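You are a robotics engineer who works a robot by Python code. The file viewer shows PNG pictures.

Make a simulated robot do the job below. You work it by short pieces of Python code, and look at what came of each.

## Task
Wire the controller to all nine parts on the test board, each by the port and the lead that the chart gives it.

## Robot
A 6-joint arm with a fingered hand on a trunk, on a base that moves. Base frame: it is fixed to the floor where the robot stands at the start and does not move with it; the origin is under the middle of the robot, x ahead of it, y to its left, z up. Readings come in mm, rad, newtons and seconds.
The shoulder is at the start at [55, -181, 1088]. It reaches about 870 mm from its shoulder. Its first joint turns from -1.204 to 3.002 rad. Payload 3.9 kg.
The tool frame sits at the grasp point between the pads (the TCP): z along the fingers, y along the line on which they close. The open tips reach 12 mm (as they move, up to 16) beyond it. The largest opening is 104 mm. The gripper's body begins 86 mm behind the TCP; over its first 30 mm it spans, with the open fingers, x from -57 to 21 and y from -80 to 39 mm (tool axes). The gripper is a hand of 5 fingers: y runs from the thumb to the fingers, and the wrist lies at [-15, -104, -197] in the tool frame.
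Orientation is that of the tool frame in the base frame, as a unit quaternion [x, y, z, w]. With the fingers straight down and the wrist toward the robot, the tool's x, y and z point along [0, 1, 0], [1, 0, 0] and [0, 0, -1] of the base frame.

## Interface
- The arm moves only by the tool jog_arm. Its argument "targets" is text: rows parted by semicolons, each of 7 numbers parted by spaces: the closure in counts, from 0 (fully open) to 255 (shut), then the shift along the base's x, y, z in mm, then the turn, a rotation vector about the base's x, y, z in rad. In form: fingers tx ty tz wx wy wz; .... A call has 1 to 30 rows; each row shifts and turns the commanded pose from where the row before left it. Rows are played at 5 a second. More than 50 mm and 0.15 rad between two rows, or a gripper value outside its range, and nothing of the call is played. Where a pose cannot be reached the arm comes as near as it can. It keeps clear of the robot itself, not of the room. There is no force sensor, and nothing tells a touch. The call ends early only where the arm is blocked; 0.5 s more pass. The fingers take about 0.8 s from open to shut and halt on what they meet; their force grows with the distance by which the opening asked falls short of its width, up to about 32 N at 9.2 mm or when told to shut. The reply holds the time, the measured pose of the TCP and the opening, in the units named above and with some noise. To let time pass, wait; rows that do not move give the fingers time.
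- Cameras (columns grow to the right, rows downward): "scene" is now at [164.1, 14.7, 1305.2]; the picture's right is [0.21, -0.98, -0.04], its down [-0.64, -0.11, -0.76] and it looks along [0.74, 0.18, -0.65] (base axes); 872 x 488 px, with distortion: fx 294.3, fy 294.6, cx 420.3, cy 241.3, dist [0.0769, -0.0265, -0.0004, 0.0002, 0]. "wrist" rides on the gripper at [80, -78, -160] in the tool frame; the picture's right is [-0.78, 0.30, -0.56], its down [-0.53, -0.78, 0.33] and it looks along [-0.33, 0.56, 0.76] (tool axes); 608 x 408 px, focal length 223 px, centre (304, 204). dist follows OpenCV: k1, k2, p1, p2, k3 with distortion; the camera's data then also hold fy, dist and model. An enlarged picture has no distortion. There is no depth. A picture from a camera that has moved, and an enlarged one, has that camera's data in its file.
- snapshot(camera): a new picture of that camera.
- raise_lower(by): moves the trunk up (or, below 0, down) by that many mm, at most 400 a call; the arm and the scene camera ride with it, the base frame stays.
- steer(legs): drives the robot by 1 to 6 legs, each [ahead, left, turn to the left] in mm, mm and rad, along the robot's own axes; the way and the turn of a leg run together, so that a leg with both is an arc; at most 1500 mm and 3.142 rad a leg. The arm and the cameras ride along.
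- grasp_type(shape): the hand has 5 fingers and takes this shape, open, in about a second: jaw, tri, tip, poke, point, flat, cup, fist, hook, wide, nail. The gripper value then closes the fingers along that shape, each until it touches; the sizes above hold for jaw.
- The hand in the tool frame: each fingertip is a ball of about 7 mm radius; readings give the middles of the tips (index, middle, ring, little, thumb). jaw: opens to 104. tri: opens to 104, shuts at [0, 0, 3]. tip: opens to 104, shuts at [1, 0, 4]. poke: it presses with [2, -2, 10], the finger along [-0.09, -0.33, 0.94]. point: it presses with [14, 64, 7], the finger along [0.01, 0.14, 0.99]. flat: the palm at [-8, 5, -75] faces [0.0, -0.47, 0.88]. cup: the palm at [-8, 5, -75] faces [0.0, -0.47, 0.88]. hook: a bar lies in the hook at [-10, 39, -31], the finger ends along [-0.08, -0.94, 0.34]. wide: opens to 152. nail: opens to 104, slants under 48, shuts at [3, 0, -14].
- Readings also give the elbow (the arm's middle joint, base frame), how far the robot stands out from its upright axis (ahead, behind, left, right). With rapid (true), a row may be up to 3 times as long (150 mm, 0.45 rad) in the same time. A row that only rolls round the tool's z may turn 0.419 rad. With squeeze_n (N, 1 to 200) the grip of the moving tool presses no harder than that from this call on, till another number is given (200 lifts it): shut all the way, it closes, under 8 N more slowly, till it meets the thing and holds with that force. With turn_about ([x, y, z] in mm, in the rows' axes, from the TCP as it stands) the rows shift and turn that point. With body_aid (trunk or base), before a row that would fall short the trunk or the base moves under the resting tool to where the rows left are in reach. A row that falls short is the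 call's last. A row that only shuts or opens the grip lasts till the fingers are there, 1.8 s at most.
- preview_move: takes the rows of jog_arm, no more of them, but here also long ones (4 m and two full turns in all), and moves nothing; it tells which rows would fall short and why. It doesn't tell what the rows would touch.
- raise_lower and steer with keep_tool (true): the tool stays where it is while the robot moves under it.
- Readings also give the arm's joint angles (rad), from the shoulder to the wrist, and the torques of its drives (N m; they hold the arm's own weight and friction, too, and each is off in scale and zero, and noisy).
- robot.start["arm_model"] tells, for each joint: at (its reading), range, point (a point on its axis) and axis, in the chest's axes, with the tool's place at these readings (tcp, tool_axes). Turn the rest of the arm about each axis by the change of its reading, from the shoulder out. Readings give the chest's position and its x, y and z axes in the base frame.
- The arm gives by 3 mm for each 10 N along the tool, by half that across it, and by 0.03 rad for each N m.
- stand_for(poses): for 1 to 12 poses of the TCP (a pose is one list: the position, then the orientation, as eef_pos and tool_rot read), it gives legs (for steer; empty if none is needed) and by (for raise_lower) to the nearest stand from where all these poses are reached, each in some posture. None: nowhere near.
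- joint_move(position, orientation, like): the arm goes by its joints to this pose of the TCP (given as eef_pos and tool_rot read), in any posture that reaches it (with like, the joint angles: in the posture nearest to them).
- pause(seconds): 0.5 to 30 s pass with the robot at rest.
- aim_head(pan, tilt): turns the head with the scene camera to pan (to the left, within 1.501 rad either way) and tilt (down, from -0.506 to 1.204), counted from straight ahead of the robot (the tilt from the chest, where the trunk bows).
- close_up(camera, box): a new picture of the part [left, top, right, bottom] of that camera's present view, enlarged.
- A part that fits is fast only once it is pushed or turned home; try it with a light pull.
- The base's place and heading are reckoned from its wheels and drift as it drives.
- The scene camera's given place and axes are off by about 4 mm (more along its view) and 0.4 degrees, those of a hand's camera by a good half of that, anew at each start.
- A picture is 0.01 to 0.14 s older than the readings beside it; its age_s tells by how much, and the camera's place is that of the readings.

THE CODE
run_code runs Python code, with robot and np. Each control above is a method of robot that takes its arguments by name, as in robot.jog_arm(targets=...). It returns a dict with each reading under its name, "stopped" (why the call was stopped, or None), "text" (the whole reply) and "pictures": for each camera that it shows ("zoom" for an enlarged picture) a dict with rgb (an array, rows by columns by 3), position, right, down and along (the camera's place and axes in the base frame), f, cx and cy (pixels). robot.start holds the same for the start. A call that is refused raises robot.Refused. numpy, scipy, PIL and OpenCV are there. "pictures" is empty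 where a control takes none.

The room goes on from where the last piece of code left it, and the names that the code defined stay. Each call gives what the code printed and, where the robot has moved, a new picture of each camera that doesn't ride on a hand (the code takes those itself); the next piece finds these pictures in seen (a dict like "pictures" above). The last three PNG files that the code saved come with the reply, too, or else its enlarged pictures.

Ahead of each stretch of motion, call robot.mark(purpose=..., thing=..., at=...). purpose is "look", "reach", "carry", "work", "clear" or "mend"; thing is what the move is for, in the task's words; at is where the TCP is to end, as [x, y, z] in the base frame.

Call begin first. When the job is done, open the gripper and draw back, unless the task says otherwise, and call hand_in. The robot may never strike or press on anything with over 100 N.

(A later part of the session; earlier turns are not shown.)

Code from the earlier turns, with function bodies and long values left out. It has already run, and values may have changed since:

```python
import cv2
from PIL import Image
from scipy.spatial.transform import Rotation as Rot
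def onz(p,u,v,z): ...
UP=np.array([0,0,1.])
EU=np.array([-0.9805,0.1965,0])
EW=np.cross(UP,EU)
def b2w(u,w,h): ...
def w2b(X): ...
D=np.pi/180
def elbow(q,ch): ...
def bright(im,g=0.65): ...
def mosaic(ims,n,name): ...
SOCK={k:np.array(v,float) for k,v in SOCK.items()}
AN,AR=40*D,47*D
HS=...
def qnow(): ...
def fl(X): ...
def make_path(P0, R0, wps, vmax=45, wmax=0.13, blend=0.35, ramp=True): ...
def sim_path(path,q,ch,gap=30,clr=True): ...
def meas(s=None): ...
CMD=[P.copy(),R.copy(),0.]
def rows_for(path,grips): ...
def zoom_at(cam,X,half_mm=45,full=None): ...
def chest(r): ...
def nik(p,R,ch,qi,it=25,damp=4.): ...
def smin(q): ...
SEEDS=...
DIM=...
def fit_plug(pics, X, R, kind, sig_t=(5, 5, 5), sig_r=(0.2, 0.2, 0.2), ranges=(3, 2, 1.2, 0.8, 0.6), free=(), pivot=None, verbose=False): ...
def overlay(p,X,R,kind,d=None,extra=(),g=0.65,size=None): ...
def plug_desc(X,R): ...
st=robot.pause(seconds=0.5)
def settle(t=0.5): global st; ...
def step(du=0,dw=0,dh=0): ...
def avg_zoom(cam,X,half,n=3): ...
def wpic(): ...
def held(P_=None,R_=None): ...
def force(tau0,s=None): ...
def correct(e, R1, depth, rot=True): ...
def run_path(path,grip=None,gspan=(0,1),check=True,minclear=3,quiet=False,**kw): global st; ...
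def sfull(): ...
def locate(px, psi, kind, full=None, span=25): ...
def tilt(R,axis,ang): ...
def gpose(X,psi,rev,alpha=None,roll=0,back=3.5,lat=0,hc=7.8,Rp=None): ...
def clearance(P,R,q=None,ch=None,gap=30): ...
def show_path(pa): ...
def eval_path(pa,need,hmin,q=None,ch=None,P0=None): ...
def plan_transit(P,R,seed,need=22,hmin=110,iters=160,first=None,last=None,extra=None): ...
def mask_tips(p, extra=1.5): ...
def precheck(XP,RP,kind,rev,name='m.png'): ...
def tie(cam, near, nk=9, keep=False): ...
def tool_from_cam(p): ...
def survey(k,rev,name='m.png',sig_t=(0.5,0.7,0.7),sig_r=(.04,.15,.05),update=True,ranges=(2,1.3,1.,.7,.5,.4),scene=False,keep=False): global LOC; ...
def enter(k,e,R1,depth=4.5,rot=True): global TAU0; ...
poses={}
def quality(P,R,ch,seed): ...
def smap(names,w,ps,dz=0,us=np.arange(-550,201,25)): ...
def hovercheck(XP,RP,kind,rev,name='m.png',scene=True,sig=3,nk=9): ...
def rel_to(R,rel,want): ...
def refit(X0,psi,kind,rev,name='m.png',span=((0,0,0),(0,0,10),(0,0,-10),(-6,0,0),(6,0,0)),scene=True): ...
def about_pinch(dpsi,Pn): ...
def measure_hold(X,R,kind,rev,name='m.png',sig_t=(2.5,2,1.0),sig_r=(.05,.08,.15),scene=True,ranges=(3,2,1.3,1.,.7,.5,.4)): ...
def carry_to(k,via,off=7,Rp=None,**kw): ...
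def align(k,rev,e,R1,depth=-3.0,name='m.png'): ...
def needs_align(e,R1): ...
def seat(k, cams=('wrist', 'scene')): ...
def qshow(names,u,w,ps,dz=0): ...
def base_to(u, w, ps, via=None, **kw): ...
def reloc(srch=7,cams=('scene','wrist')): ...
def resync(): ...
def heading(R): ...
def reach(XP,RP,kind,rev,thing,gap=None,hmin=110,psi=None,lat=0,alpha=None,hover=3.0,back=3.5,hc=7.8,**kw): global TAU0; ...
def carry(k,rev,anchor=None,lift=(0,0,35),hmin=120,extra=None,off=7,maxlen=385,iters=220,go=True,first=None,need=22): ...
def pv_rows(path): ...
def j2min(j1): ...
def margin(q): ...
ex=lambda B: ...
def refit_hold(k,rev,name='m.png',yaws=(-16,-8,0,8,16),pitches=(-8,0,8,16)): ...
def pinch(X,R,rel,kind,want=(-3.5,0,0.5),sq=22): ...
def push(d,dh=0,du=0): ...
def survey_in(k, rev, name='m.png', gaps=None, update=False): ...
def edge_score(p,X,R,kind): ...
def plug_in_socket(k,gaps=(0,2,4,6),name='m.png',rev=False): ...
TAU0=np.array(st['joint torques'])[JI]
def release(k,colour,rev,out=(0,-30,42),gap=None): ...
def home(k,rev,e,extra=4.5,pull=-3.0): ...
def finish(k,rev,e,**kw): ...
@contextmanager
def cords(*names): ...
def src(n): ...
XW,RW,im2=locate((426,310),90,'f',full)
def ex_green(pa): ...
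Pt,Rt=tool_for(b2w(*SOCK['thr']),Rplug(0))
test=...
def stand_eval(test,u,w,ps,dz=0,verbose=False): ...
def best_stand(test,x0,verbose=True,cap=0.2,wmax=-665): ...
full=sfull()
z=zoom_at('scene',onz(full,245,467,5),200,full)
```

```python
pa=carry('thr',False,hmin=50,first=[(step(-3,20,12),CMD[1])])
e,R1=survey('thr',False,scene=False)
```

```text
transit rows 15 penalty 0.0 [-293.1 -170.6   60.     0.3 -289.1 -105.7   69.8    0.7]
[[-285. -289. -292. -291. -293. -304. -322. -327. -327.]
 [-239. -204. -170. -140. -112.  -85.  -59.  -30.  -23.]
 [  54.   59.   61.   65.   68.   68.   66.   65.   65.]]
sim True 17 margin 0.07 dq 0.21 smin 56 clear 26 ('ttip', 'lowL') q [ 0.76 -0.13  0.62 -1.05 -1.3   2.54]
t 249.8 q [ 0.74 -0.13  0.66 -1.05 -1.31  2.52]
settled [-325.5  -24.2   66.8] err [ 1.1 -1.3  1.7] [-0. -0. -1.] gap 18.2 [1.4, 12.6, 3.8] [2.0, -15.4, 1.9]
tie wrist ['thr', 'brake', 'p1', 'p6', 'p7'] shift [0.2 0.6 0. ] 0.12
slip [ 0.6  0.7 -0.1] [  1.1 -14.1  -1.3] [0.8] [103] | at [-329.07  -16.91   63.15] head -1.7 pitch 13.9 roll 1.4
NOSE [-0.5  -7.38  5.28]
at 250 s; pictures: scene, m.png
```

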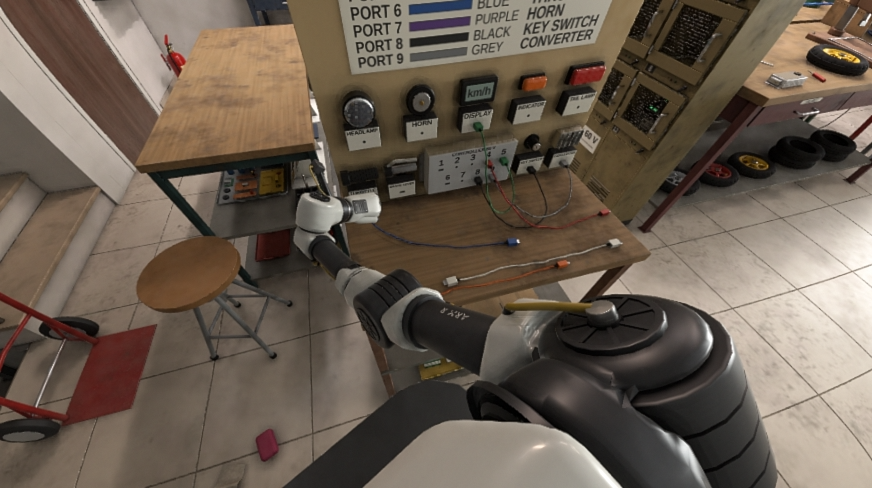

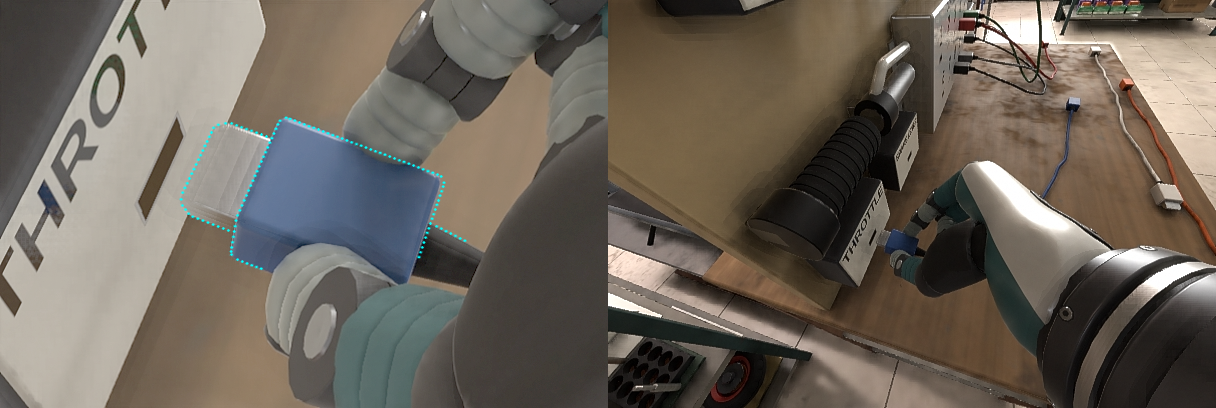

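```python
e,R1=survey('thr',False,scene=False,keep=True)
Pa,Ra=correct(e,R1,-3)
pa=make_path(CMD[0],CMD[1],[(Pa,Ra)],vmax=5,wmax=0.06)+[(Pa+EW*8,Ra),(Pa+EW*17,Ra)]
s=sim_path(pa,qnow(),chest(st),30); print(s['ok'],s['margin'],s['clear'],s['Q'][-1].round(2),min(smin(q) for q in s['Q']))
print(robot.preview_move(targets='; '.join(rows_for(pa,[255]*len(pa))[0]))['text'][:300])
```

```text
tie wrist ['thr', 'brake', 'p1', 'p6', 'p7'] shift [ 0.2  0.6 -0. ] 0.12
slip [ 0.1 -0.1 -0.3] [ 0.6 -0.2  0.1] [0.8] [103] | at [-328.95  -16.76   62.89] head -1.6 pitch 14.2 roll 2.0
NOSE [-0.39 -7.26  5.11]
False 0.20486089043689776 (10.748614223482779, 'pip', 'lowL2') [ 1.02 -0.1   0.24 -0.9  -1.33  2.42] 19.361555543945368
would fall short: row 8 (row 8: joint 3 at its end (1 is at the shoulder); short by 5.0 mm and 0.0 rad; another posture of the arm reaches the last pose; with body_aid the robot looks for a place from which the rows are in reach)
fingertips at the last pose, as now bent (base frame): [[1166.0, 107.0
at 250 s; pictures: scene, m.png
```

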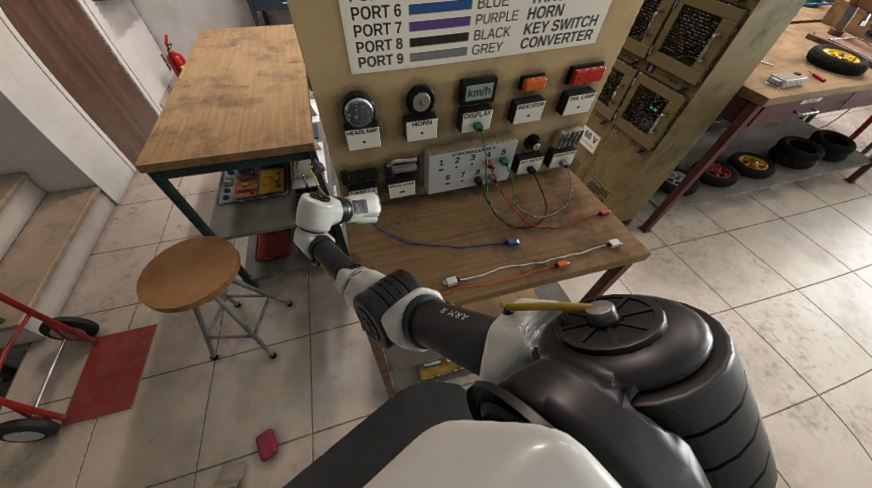

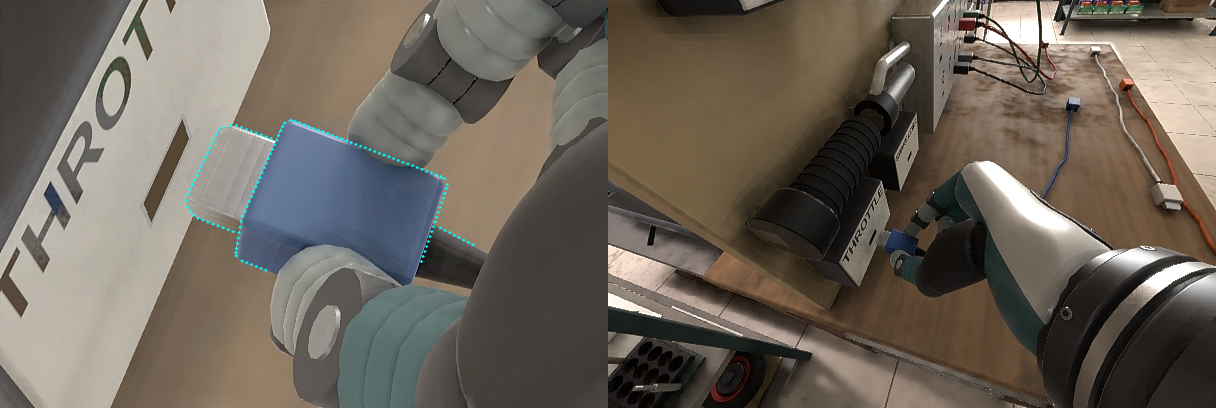

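```python
full=sfull(); XBR,RBR,im1=locate((513,242),-95,'f',full)
t2={'now':((CMD[0],CMD[1]),'Ni'),'sq':((Pa,Ra),'Ni'),'in':((Pa+EW*19,Ra),'Ni'),'out':((Pa-EW*25+UP*40,Ra),'Ni')}
Pg,Rg=gpose(XBR,heading(RBR),True,Rp=RBR); t2['blueR']=((Pg,Rg),'Rp'); t2['blueRup']=((Pg+UP*42,Rg),'Rp')
for k in('p6','p6-37'): t2[k]=test[k]
for dz in(0,-30,-60): stand_eval(t2,-363,-732.6,21.6,dz,True)
for u,w in((-363,-710),(-345,-705),(-330,-705),(-350,-695)): print(u,w); stand_eval({**test,**t2},u,w,20,0,True)
mosaic([im1],1,'m.png')
```

```text
located at [  51.72 -220.26    8.1 ] head -99.9 pitch -0.0 roll 0.0 0.77
{'now': 0.27, 'sq': 0.03, 'in': -1.0, 'out': 0.26, 'blueR': 0.45, 'blueRup': 0.49, 'p6': 0.24, 'p6-37': 0.23}
{'now': 0.26, 'sq': 0.16, 'in': -0.09, 'out': 0.25, 'blueR': 0.35, 'blueRup': 0.39, 'p6': 0.27, 'p6-37': 0.18}
{'now': 0.25, 'sq': 0.25, 'in': 0.06, 'out': 0.25, 'blueR': 0.26, 'blueRup': 0.27, 'p6': 0.26, 'p6-37': 0.1}
-363 -710
{'thr-37': 0.09, 'thr': 0.24, 'now': 0.19, 'nowup': 0.35, 'brake-37': 0.21, 'brake': 0.33, 'whiteL': -0.13, 'whiteLup': -1.0, 'blueR': 0.44, 'blueRup': 0.49, 'whiteR': 0.23, 'whiteRup': -1.0, 'p6': 0.27, 'p6-37': 0.21, 'p1': 0.3, 'p1-37': 0.15, 'sq': 0.2, 'in': 0.0, 'out': 0.21}
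-345 -705
{'thr-37': 0.06, 'thr': 0.21, 'now': 0.16, 'nowup': 0.34, 'brake-37': 0.17, 'brake': 0.29, 'whiteL': -0.03, 'whiteLup': -1.0, 'blueR': 0.4, 'blueRup': 0.45, 'whiteR': 0.27, 'whiteRup': -0.17, 'p6': 0.28, 'p6-37': 0.2, 'p1': 0.32, 'p1-37': 0.18, 'sq': 0.17, 'in': -0.05, 'out': 0.18}
-330 -705
{'thr-37': 0.06, 'thr': 0.19, 'now': 0.16, 'nowup': 0.34, 'brake-37': 0.15, 'brake': 0.28, 'whiteL': 0.07, 'whiteLup': -1.0, 'blueR': 0.36, 'blueRup': 0.4, 'whiteR': 0.32, 'whiteRup': -0.03, 'p6': 0.29, 'p6-37': 0.22, 'p1': 0.34, 'p1-37': 0.23, 'sq': 0.09, 'in': -0.26, 'out': 0.15}
-350 -695
{'thr-37': 0.03, 'thr': 0.19, 'now': 0.13, 'nowup': 0.31, 'brake-37': 0.16, 'brake': 0.27, 'whiteL': -0.1, 'whiteLup': -1.0, 'blueR': 0.42, 'blueRup': 0.47, 'whiteR': 0.22, 'whiteRup': -1.0, 'p6': 0.26, 'p6-37': 0.17, 'p1': 0.28, 'p1-37': 0.12, 'sq': 0.21, 'in': 0.11, 'out': 0.16}
at 250 s; pictures: m.png
```

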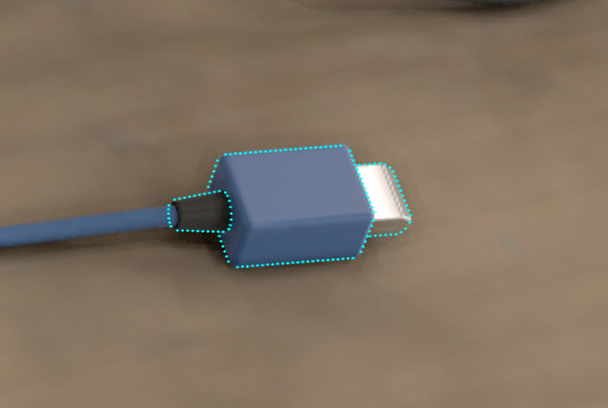

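```python
st=robot.raise_lower(by=-70,keep_tool=True); print(st['stopped'],st['chest position'],st['trunk travel left (down, up)'])
settle(); resync()
e,R1=survey('thr',False)
Pa,Ra=correct(e,R1,-3)
pa=make_path(CMD[0],CMD[1],[(Pa,Ra)],vmax=5,wmax=0.06)+[(Pa+EW*8,Ra),(Pa+EW*19,Ra)]
s=sim_path(pa,qnow(),chest(st),30); print(s['ok'],s['margin'],s['clear'],s['Q'][-1].round(2),min(smin(q) for q in s['Q']))
print(robot.preview_move(targets='; '.join(rows_for(pa,[255]*len(pa))[0]))['text'][:200])
```

```text
None [1336.2, 842.7, 1269.7] [-371.0, 86.0]
settled [-325.   -23.9   66.6] err [ 1.6 -1.   1.5] [-0. -0. -1.] gap 18.1 [1.4, 12.6, 3.8] [2.0, -15.4, 1.9]
tie wrist ['thr', 'brake', 'p1', 'p6', 'p7'] shift [0.2 0.6 0.1] 0.17
slip [-0.  -0.1 -0.6] [0.2 0.2 0.7] [0.79] [103] | at [-328.43  -16.36   62.19] head -0.9 pitch 14.0 roll 2.0
NOSE [-0.14 -6.84  4.37]
True 0.25643000000000005 (1.1805665849271723, 'pip', 'lowL2') [ 1.03 -0.1   0.5  -0.87 -1.5   2.24] 42.737137263712164
every row is in reach
fingertips at the last pose, as now bent (base frame): [[1165.0, 105.0, 946.0], [1189.0, 137.0, 997.0], [1194.0, 155.0, 995.0], [1197.0, 167.0, 994.0], [1194.0, 100.0, 946.0]]
at 253 s; pictures: scene, m.png
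```

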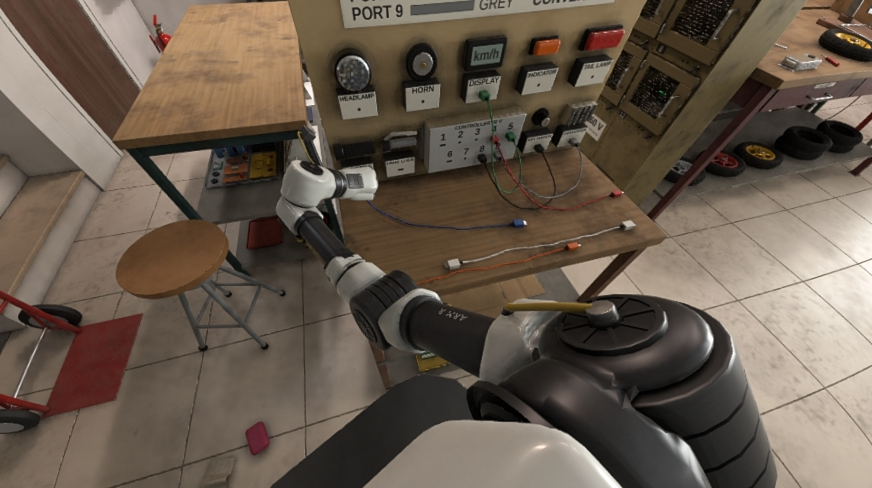

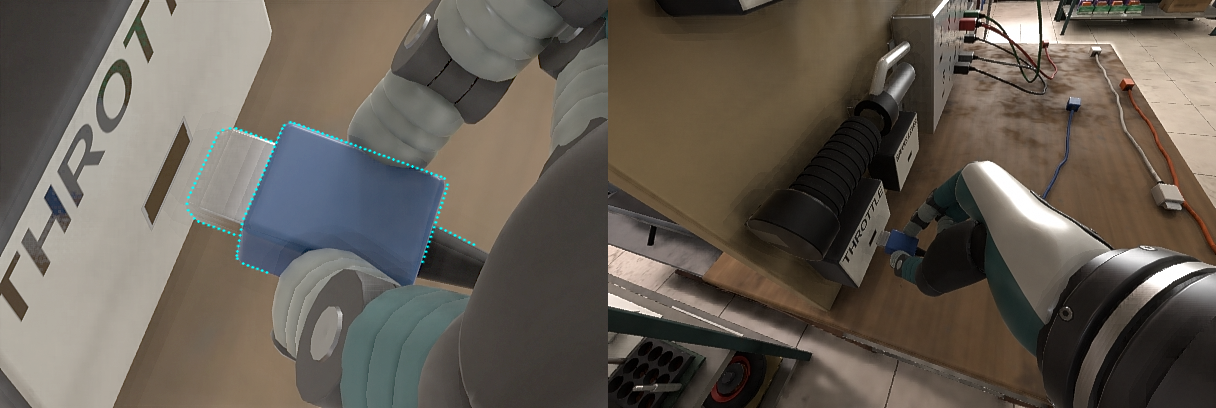

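```python
e,R1=align('thr',False,e,R1,depth=-3.5)
print(clearance(CMD[0],CMD[1],qnow(),chest(st),gap=18)[:4])
```

```text
settled [-326.3  -19.7   68.9] err [-0.8  0.5  0.5] [-3. -3.  2.] gap 18.0 [1.4, 12.6, 3.8] [2.0, -15.4, 1.9]
tie wrist ['thr'] shift [-0.1 -0.5 -0.1] 0.02
slip [ 0.  -0.2 -0.5] [ 0.2 -1.   0.4] [0.85] [101] | at [-328.59  -14.02   62.97] head 0.7 pitch 1.1 roll 0.5
NOSE [-0.89 -3.84  0.2 ]
[(20.62743040765457, 'pip', 'lowL2'), (23.76417811730066, 'itip', 'lowL'), (23.936331213901695, 'ttip', 'lowL'), (27.768156827975908, 'thb', 'lowL2')]
at 255 s; pictures: scene, m.png
```

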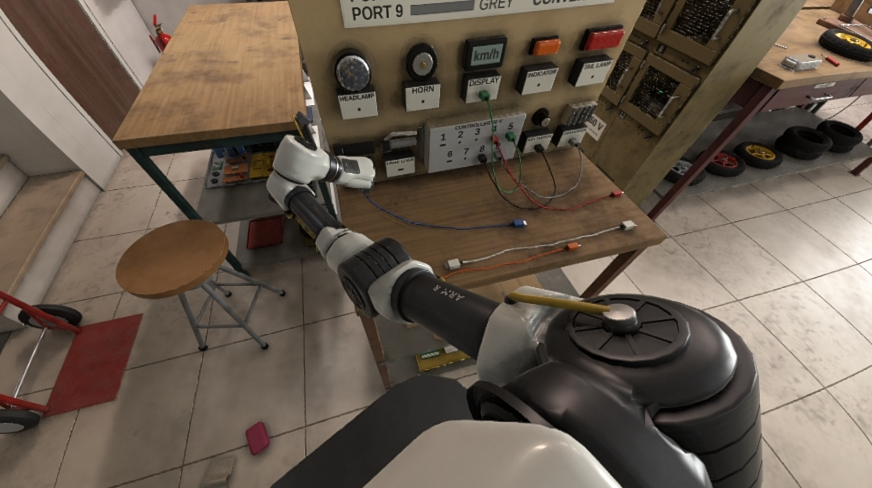

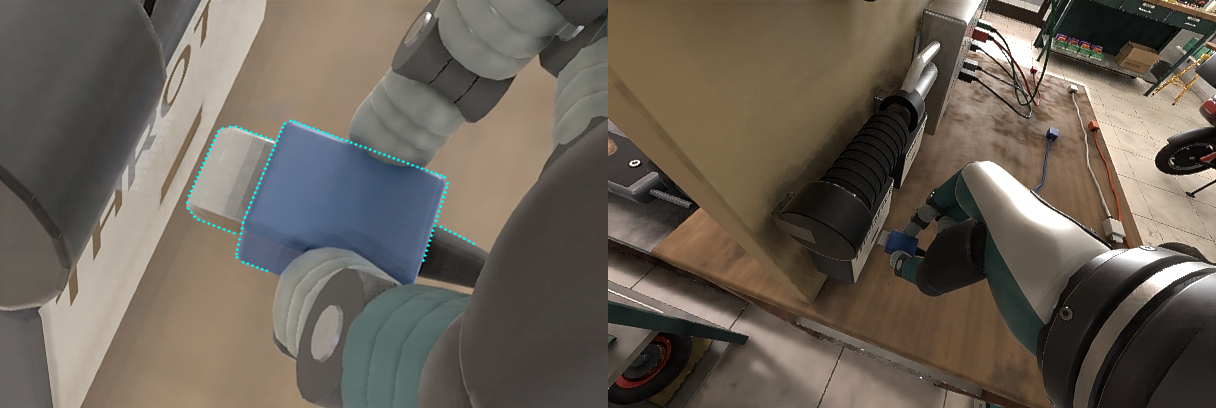

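```python
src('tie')
robot.mark(purpose='work',thing='blue plug into the throttle',at=fl(step(0,13,0)))
enter('thr',e,R1,rot=False)
e,R1=survey_in('thr',False)
```

```text
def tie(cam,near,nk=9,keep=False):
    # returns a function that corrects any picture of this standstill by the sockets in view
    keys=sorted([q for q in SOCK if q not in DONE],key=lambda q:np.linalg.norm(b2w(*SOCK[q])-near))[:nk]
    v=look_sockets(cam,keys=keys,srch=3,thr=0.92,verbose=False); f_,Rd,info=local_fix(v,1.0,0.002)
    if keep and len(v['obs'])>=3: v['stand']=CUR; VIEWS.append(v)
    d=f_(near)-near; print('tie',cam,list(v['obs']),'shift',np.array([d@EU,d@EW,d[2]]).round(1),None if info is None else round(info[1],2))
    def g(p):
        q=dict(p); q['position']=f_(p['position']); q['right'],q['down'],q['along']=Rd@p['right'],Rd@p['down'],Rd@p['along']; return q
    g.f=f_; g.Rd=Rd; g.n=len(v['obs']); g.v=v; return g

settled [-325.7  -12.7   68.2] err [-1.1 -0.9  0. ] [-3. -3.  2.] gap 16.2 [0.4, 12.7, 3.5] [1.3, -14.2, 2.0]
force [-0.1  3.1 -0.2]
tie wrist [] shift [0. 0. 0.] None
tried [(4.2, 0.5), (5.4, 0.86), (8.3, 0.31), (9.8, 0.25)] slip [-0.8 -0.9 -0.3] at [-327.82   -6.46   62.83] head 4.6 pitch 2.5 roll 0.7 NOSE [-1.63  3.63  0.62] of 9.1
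at 257 s; pictures: scene, m.png
```

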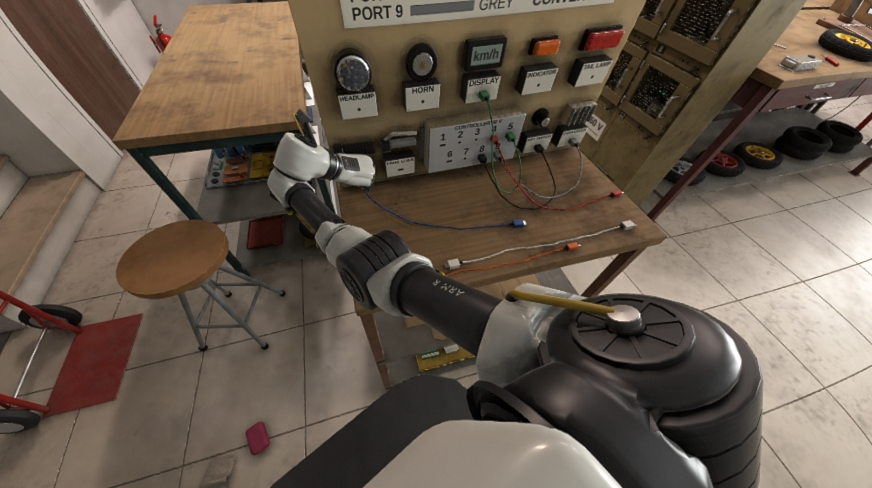

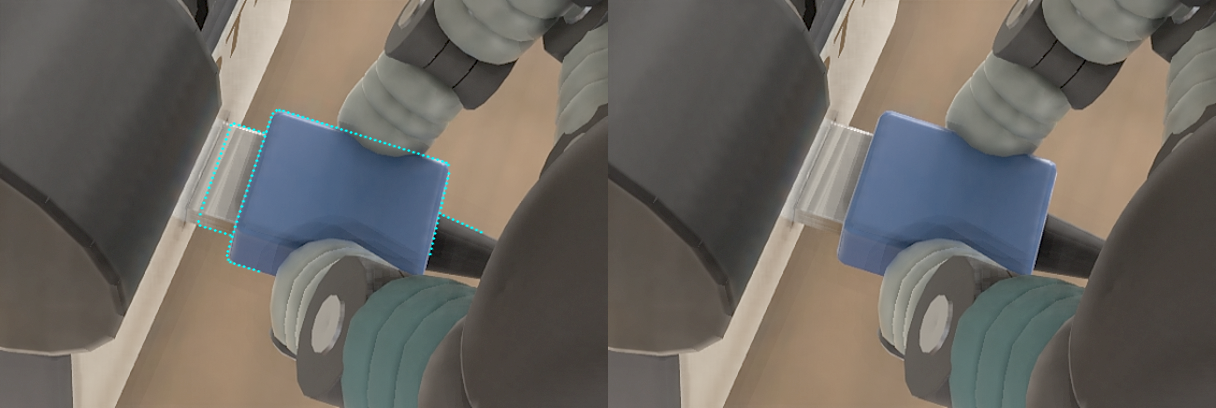

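```python
X,R=held()
F=mask_tips(avg_zoom('wrist',X,26,3)); P_,R_=tool_from_cam(F); X,R=held(P_,R_)
old=dict(DIM['f']); DIM['f'].update(nl=6.0)
out=[]
try:
    for r in (-10,0,10):
        R0=tilt(R,R[:,0],r*D)
        X1,R1_,inf=fit_plug([F],X,R0,'f',sig_t=(1.5,1.5,1.5),sig_r=(.15,.1,.1),ranges=(2,1.3,1,.7,.5,.4))
        tips=[R1_.T@(P_+R_@np.array(t)-X1) for t in (st['fingertips'][0],st['fingertips'][4])]
        print(r,plug_desc(X1,R1_),inf['inl'],round(edge_score(F,X1,R1_,'f'),2),np.round(tips,1).tolist()); out.append(overlay(F,X1,R1_,'f',g=0.6))
finally: DIM['f']=old
S=zoom_at('scene',X,50)
mosaic([out[1],bright(F['rgb'],0.6),S['rgb']],3,'m.png'); print(st['fingertips'])
```

```text
-10 at [-327.84   -6.44   62.87] head 4.2 pitch 1.7 roll -0.3 [0.81] 0.87 [[-3.8, -13.2, 2.9], [-1.9, 13.7, 3.4]]
0 at [-327.69   -6.4    62.55] head 4.7 pitch 2.9 roll 1.6 [0.82] 0.86 [[-3.9, -12.9, 3.8], [-1.7, 14.0, 3.3]]
10 at [-327.55   -6.45   62.31] head 4.4 pitch 2.3 roll 4.0 [0.82] 0.86 [[-3.8, -12.6, 4.5], [-1.8, 14.2, 3.0]]
[[0.4, 12.7, 3.5], [-7.8, -1.9, -58.1], [-25.2, -3.7, -66.2], [-37.5, -4.9, -71.8], [1.3, -14.2, 2.0]]
at 257 s; pictures: none, as the robot has not moved
```

```python
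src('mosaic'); r_=mosaic([out[1],bright(F['rgb'],0.6),S['rgb']],3,'n.png')
```

```text
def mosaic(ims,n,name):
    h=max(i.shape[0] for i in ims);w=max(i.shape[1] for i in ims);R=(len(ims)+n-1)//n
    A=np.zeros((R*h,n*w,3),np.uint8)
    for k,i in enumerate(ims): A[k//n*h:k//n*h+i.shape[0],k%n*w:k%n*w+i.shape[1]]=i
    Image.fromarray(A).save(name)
at 257 s; pictures: none, as the robot has not moved
```

```python
import os
print(os.getcwd(), os.path.exists('n.png'), Image.open('n.png').size)
mosaic([out[1],bright(F['rgb'],0.6)],2,'m.png')
```

```text
/workdir/runs/start0 True (2616, 487)
at 257 s; pictures: m.png
```

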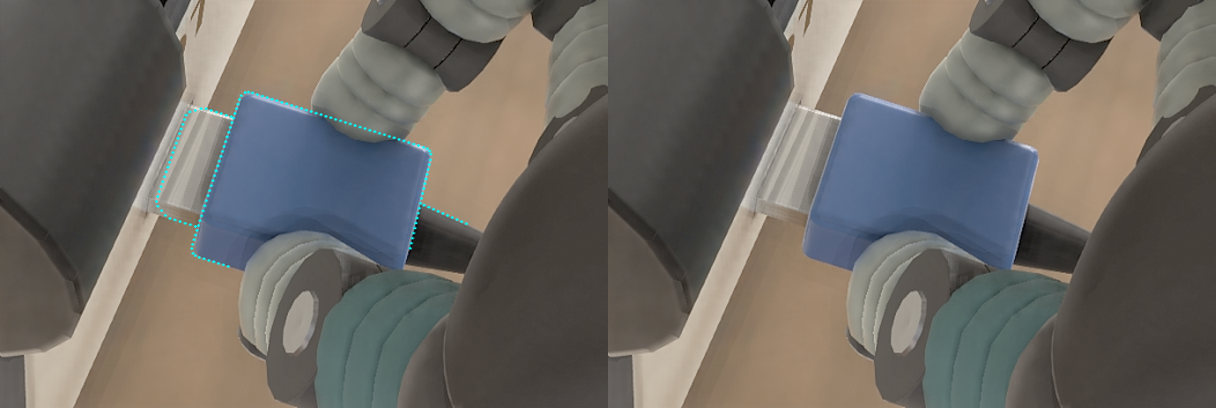

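```python
F=push(10.0,-2.0,-2.2)
e1,R1=survey_in('thr',False,gaps=[0,2,4,6])
```

```text
settled [-326.1   -8.2   68.2] err [ 0.7 -6.4  2. ] [-1. -2.  1.] gap 16.2 [0.4, 12.7, 3.5] [-1.0, -13.7, 1.9]
force [-3.  15.1 -2.9]
tie wrist [] shift [0. 0. 0.] None
tried [(2.3, 0.5), (3.2, 0.48), (3.7, 0.85), (7.3, 0.28)] slip [-2.7 -1.4  0.1] at [-327.27   -4.8    62.69] head 5.8 pitch 1.9 roll 0.9 NOSE [-1.56  5.26  0.25] of 9.1
at 259 s; pictures: scene, m.png
```

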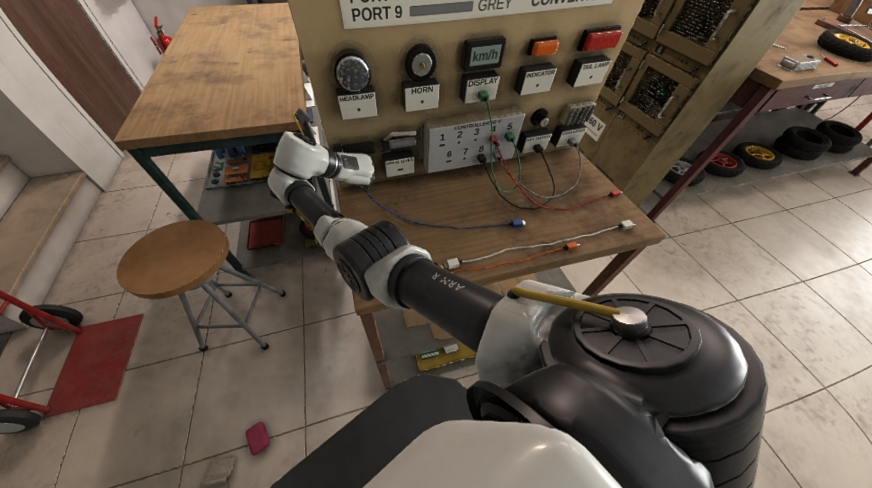

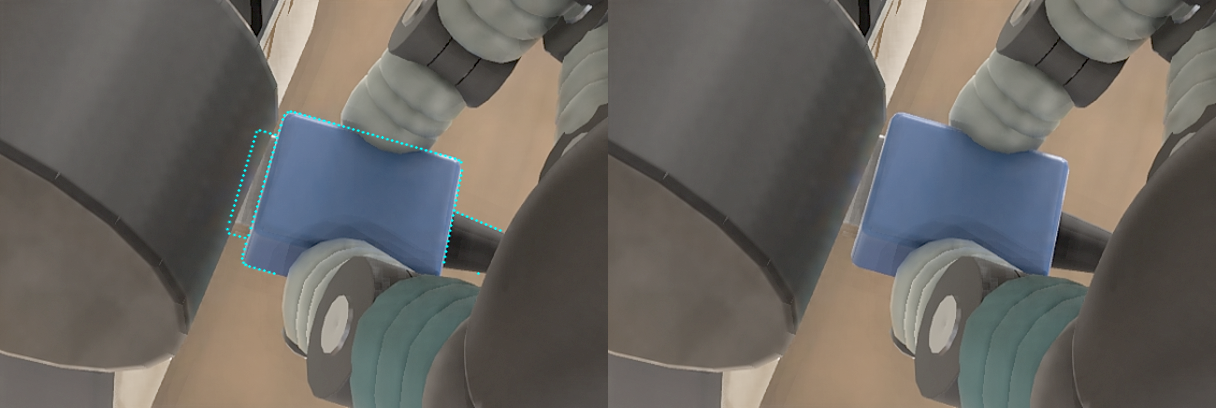

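```python
def turned(P,R,piv,yaw,pitch=0):
    Rd=Rot.from_rotvec(UP*yaw+EU*pitch).as_matrix(); return piv+Rd@(P-piv),Rd@R
piv=b2w(*SOCK['thr'])
P1,R1c=turned(CMD[0]-EW*5.5,CMD[1],piv,-6.5*D)
pa=[(CMD[0]-EW*3,CMD[1])]+make_path(CMD[0]-EW*3,CMD[1],[(P1,R1c)],vmax=3,wmax=0.04)+[(P1+EW*3,R1c),(P1+EW*6,R1c),(P1+EW*9,R1c)]
s=sim_path(pa,qnow(),chest(st),30); print(s['ok'],s['margin'],s['clear'],s['Q'].round(2)[[0,-4,-1]],min(smin(q) for q in s['Q']))
print(robot.preview_move(targets='; '.join(rows_for(pa,[255]*len(pa))[0]))['text'][:200])
print(w2b(CMD[0]),w2b(P1)); print(clearance(*meas(),qnow(),chest(st),gap=18)[:4])
```

```text
False 0.14221987558947513 (5.679733880127017, 'pip', 'lowL2') [[ 1.   -0.11  0.55 -0.88 -1.52  2.22]
 [ 1.07 -0.11  0.4  -0.87 -1.51  2.31]
 [ 1.18 -0.12  0.18 -0.86 -1.49  2.45]] 12.799801961676918
every row is in reach
fingertips at the last pose, as now bent (base frame): [[1169.0, 103.0, 944.0], [1196.0, 132.0, 994.0], [1203.0, 149.0, 993.0], [1207.0, 162.0, 992.0], [1195.0, 98.0, 942.0]]
[-326.836   -1.824   66.195] [-329.021   -7.326   66.195]
[(8.690381395072144, 'pip', 'lowL2'), (11.770535665615832, 'itip', 'lowL'), (11.96506796509977, 'ttip', 'lowL'), (15.869917786920944, 'thb', 'lowL2')]
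at 259 s; pictures: scene
```

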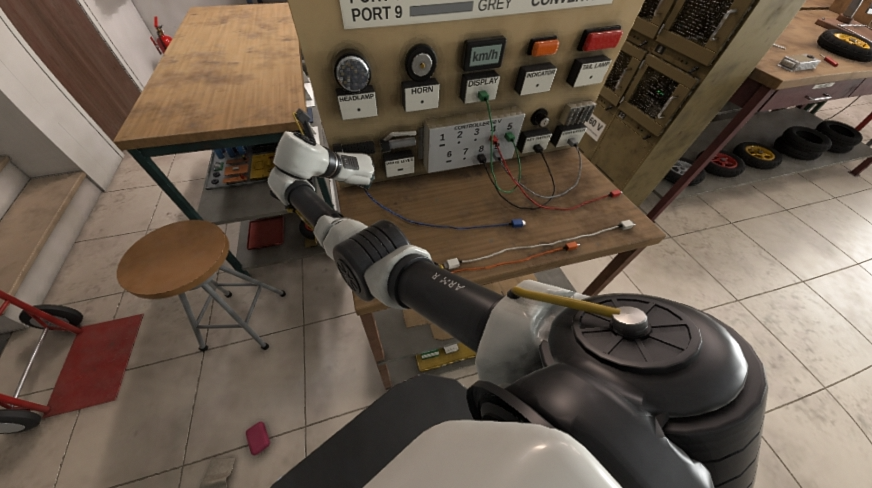

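```python
P1,R1c=turned(CMD[0]-EW*5.0-EU*2.0,CMD[1],piv,-3.5*D)
pa=[(CMD[0]-EW*3,CMD[1])]+make_path(CMD[0]-EW*3,CMD[1],[(P1,R1c)],vmax=3,wmax=0.04)+[(P1+EW*2.5,R1c),(P1+EW*5,R1c)]
s=sim_path(pa,qnow(),chest(st),30); print(s['ok'],s['Q'].round(2)[-1],min(smin(q) for q in s['Q']))
run_path(pa,check=False,quiet=True); settle(); print(force(TAU0))
e1,R1=survey_in('thr',False,gaps=[0,2,4])
```

```text
True [ 1.14 -0.11  0.25 -0.87 -1.47  2.38] 19.807398242338625
settled [-329.7   -8.    66.8] err [ 0.3 -6.3  0.6] [ 6.  2. -1.] gap 16.4 [0.4, 12.7, 3.5] [2.3, -14.1, 2.6]
[-1.5 13.3 -2.2]
tie wrist [] shift [0. 0. 0.] None
tried [(1.4, 0.49), (1.4, 0.5), (5.2, 0.29)] slip [-1.1 -1.3  0.4] at [-331.37   -2.51   61.44] head -5.6 pitch 1.8 roll 0.2 NOSE [-1.27  7.56 -1.05] of 9.1
at 261 s; pictures: scene, m.png
```

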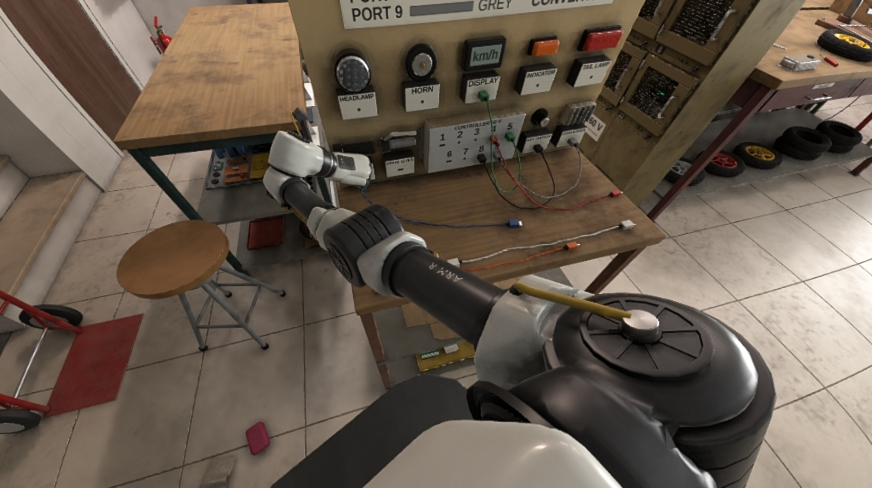

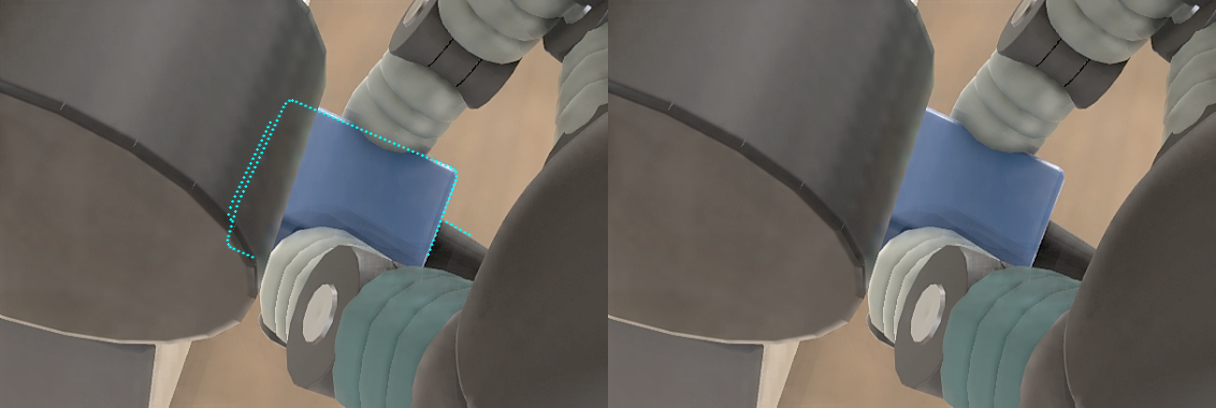

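```python
print(w2b(wpic()['position']).round(), [k for k in HS])
P1,R1c=turned(CMD[0]-EW*3.0+EU*1.9,CMD[1],piv,1.5*D)
pa=[(CMD[0]-EW*2+EU*0.7,CMD[1]),(P1,R1c),(P1+EW*2,R1c),(P1+EW*4,R1c)]
run_path(pa,check=False,quiet=True); settle(); print(force(TAU0))
e1,R1=survey_in('thr',False,gaps=[0,2,4])
```

```text
[-423.    1.  243.] ['mid', 'ring', 'lit', 'mcp1', 'mcp4', 'palm', 'neck', 'wrist', 'cam', 'thb', 'pip']
settled [-328.5   -5.6   69.1] err [-0.9 -4.8  2.9] [1. 5. 2.] gap 16.3 [0.4, 12.7, 3.5] [1.6, -14.4, 1.9]
[-0.1 12.8 -3. ]
tie wrist [] shift [0. 0. 0.] None
tried [(-0.6, 0.48), (2.2, 0.27), (5.7, 0.64)] slip [-7.8 -1.2  0.5] at [-328.58   -6.74   64.23] head 0.2 pitch -0.0 roll 0.1 NOSE [-0.7   3.45  1.03] of 9.1
at 262 s; pictures: scene, m.png
```

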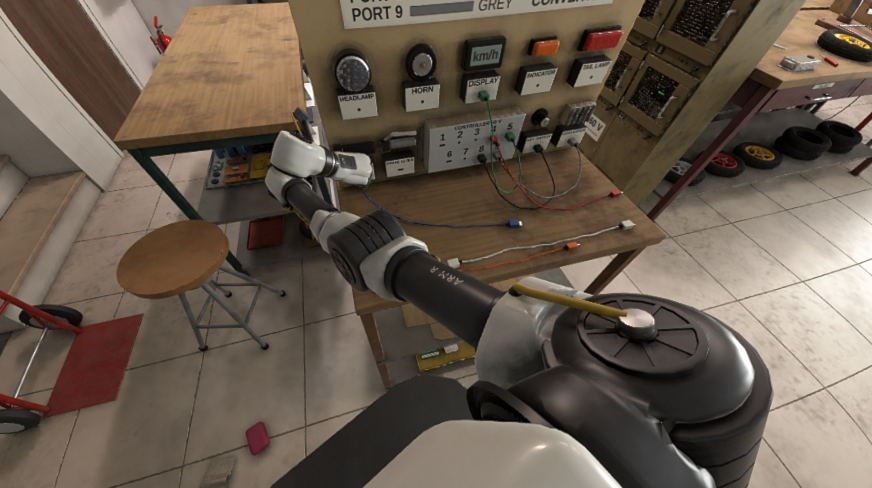

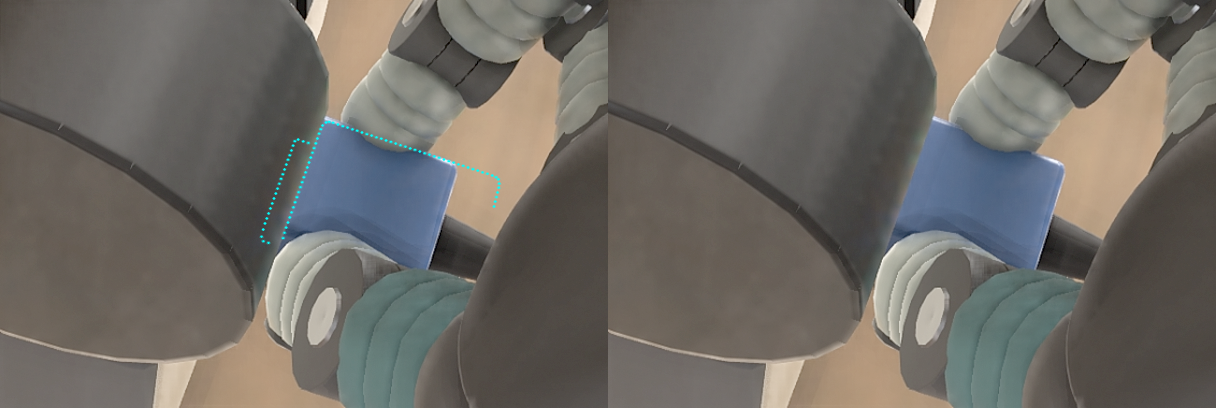

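```python
F=push(-9.3,1.6,0.5)
e2,_=survey_in('thr',False,gaps=[0,1])
```

```text
settled [-327.5   -9.4   66.9] err [-0.4  0.7 -0.9] [-5.  6.  3.] gap 16.2 [0.4, 12.7, 3.5] [4.0, -14.2, 1.5]
force [-0.2 -4.1 -0.9]
tie wrist [] shift [0. 0. 0.] None
tried [(-0.3, 0.55), (2.3, 0.61)] slip [-1.8 -0.7  0.3] at [-331.03   -3.4    61.81] head -0.4 pitch 4.2 roll 0.1 NOSE [-2.94  6.73  0.23] of 9.1
at 264 s; pictures: scene, m.png
```

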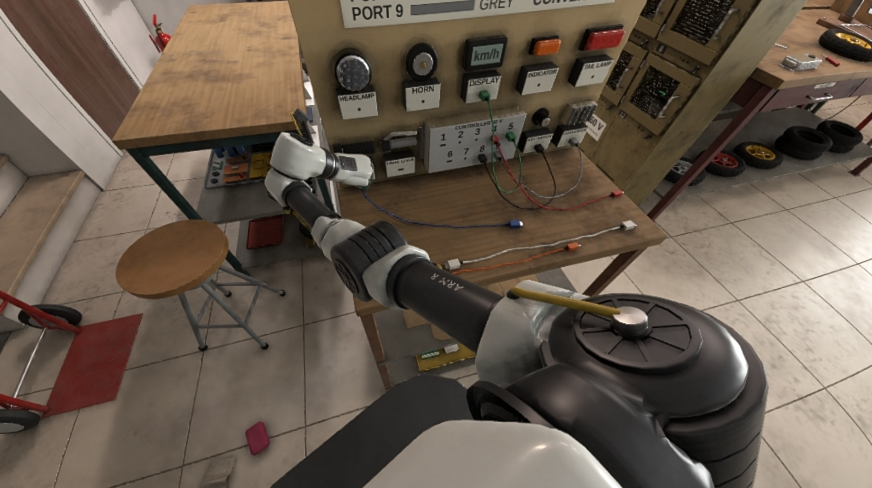

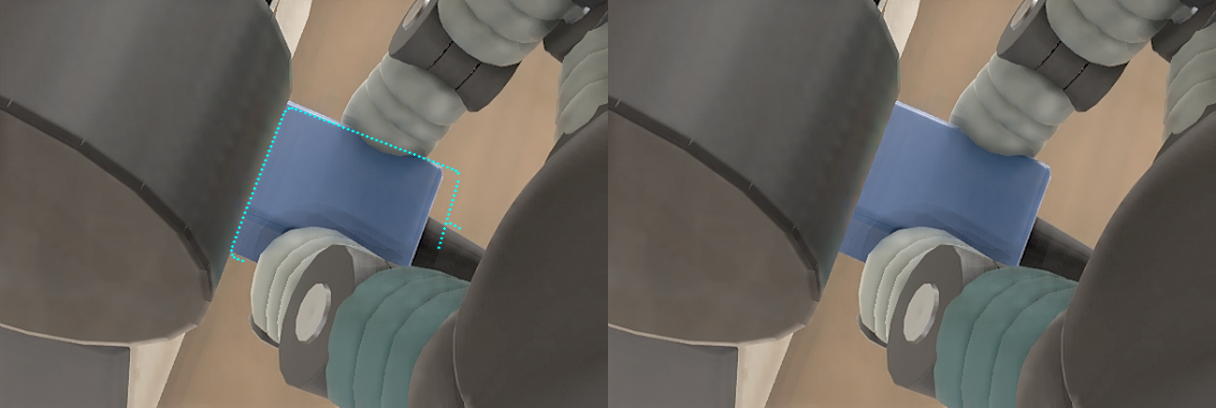

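```python
release('thr','blue',False,out=(5,-50,35))
ims=seat('thr'); mosaic([i[:408,:608] if i.shape[1]<700 else cv2.resize(i,(730,408)) for i in ims],2,'m.png')
```

```text
settled [-323.9  -60.4  103.2] err [-1.8 -0.4  0.4] [-2.  2.  3.] gap 33.1 [-0.4, 22.6, 3.4] [0.8, -24.2, 3.5]
tie wrist [] shift [0. 0. 0.] None
tie scene ['head', 'brake', 'horn', 'p1', 'p6', 'p2', 'p7', 'p3', 'ind', 'tail'] shift [0.2 0.4 0.3] 0.23
SEAT thr gap -0.96 at [-328.33   -0.12   63.  ] head -2.4 pitch 3.7 roll 1.5 [0.72] [122]
at 267 s; pictures: scene, m.png
```

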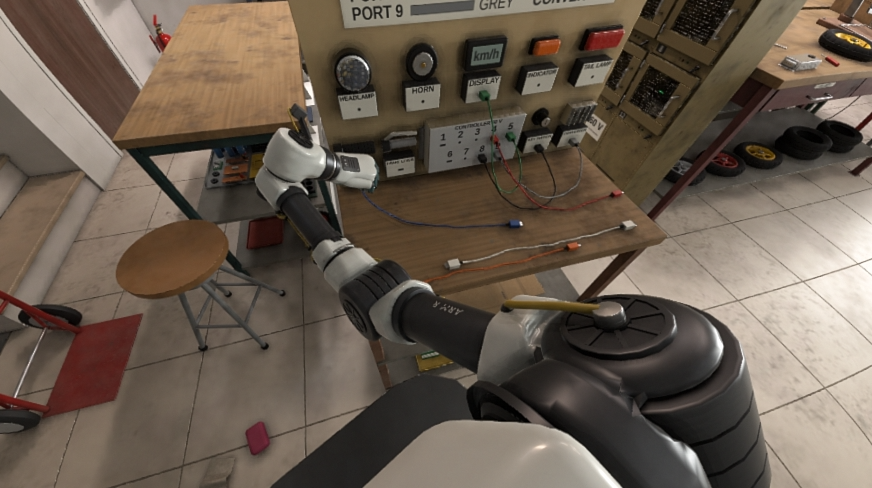

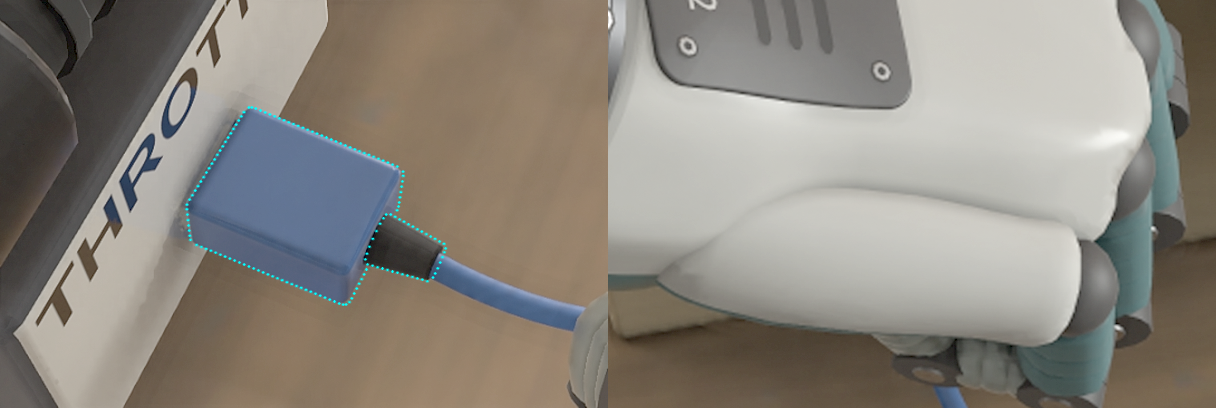

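```python
full=sfull(); XBR,RBR,im1=locate((517,224),-100,'f',full)
for n in('p6*',):
    for d in(-37,0,6):
        q,e_=nik(poses[n][0]+EW*d,poses[n][1],chest(st),np.array(SEEDS['Ri']),60); print(d,q.round(2),round(margin(q),2),round(smin(q)),elbow(q,chest(st)).round())
X,R,rel=reach(XBR,RBR,'f',True,'blue lead, right plug',gap=DIM['f']['W']+14,hmin=100,hover=2,iters=300)
```

```text
located at [  40.86 -219.36    8.1 ] head -103.2 pitch -0.0 roll 0.0 0.71
-37 [ 0.08  1.14  1.56  1.69 -0.75 -1.73] 0.96 52 [  68. -505.  252.]
0 [ 0.33  0.97  1.37  1.54 -0.95 -1.8 ] 1.06 60 [  24. -471.  219.]
6 [ 0.37  0.95  1.33  1.52 -0.97 -1.82] 1.03 60 [  17. -465.  216.]
transit rows 16 penalty 0.0 [-214.8 -107.5  110.     0.3  -64.5 -173.9  110.     0.7]
sim True 18 margin 0.21 dq 0.19 smin 65 clear 21 ('pip', 'table') q [-0.08  0.61  1.77 -0.38 -1.53  0.42]
t 272.1 q [-0.08  0.6   1.76 -0.39 -1.53  0.42]
settled [  36.3 -219.    12. ] err [ 0.6 -0.8 -1.7] [-3. -3.  4.] gap 33.8 [-0.3, 22.6, 3.7] [0.8, -24.2, 3.5]
tie wrist ['ind', 'tail'] shift [ 0.4 -1.  -0.3] 0.13
tie scene ['head', 'brake', 'horn', 'p1', 'p6', 'p2', 'p7', 'p3', 'ind', 'tail'] shift [-0.   0.4 -0. ] 0.13
at [  40.74 -219.16    8.06] head -102.8 pitch 0.1 roll 0.1 [0.79, 0.61] tips [[-2.7, 22.3, 1.9], [-3.9, -24.5, 1.2]] pinch [-4.  -0.3  1.7] true-cmd [-0.7 -0.  -1.4]
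at 273 s; pictures: scene, m.png
```

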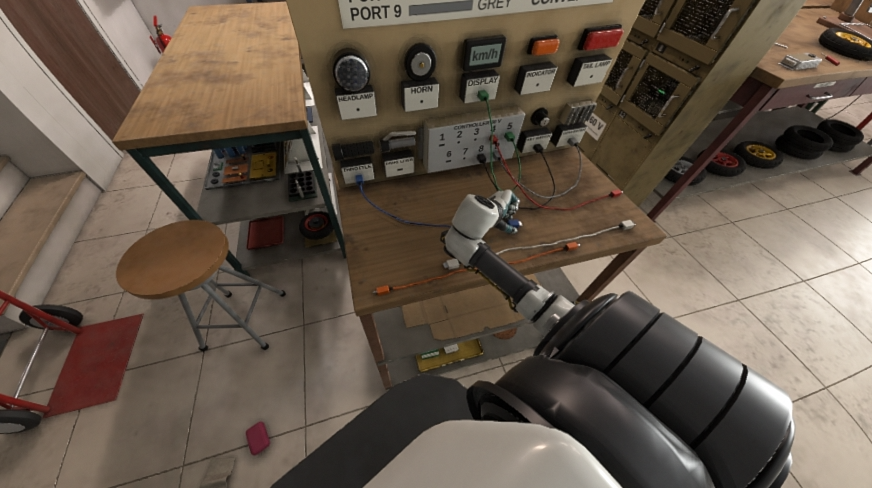

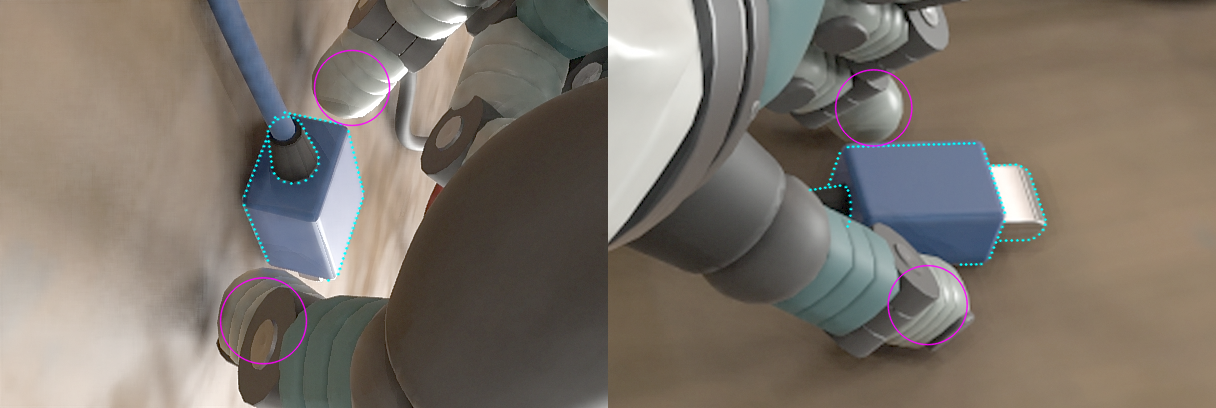

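```python
ims=seat('thr',cams=('scene',)); Image.fromarray(ims[0]).save('n.png')
pinch(X,R,rel,'f',want=(-3.5,0,0.6),sq=24)
X1,R1=measure_hold(X,R,'f',True,sig_t=(2.5,2,0.5),sig_r=(.03,.012,.15))
```

```text
tie scene ['head', 'brake', 'horn', 'p1', 'p6', 'p2', 'p7', 'p3', 'ind', 'tail'] shift [0.  0.5 0.2] 0.13
SEAT thr gap 2.03 at [-328.72   -3.12   63.19] head -1.6 pitch 2.5 roll 2.2 [0.79] [116]
settled [  36.1 -218.    11.4] err [-0.1 -0.  -1.1] [-4. -3.  5.] gap 19.3 [2.3, 13.7, 3.0] [0.1, -12.7, 2.2]
tie wrist ['ind', 'tail'] shift [ 0.1 -0.2  0.2] 0.02
tie scene ['head', 'brake', 'horn', 'p1', 'p6', 'p2', 'p7', 'p3', 'ind', 'tail'] shift [ 0.   0.5 -0. ] 0.12
hold at [  41.38 -217.86    8.5 ] head -101.8 pitch 0.0 roll -1.1 [0.74, 0.68] [77, 81] pinch on plug [-3.5 -0.3  1.4]
at 275 s; pictures: scene, n.png, m.png
```

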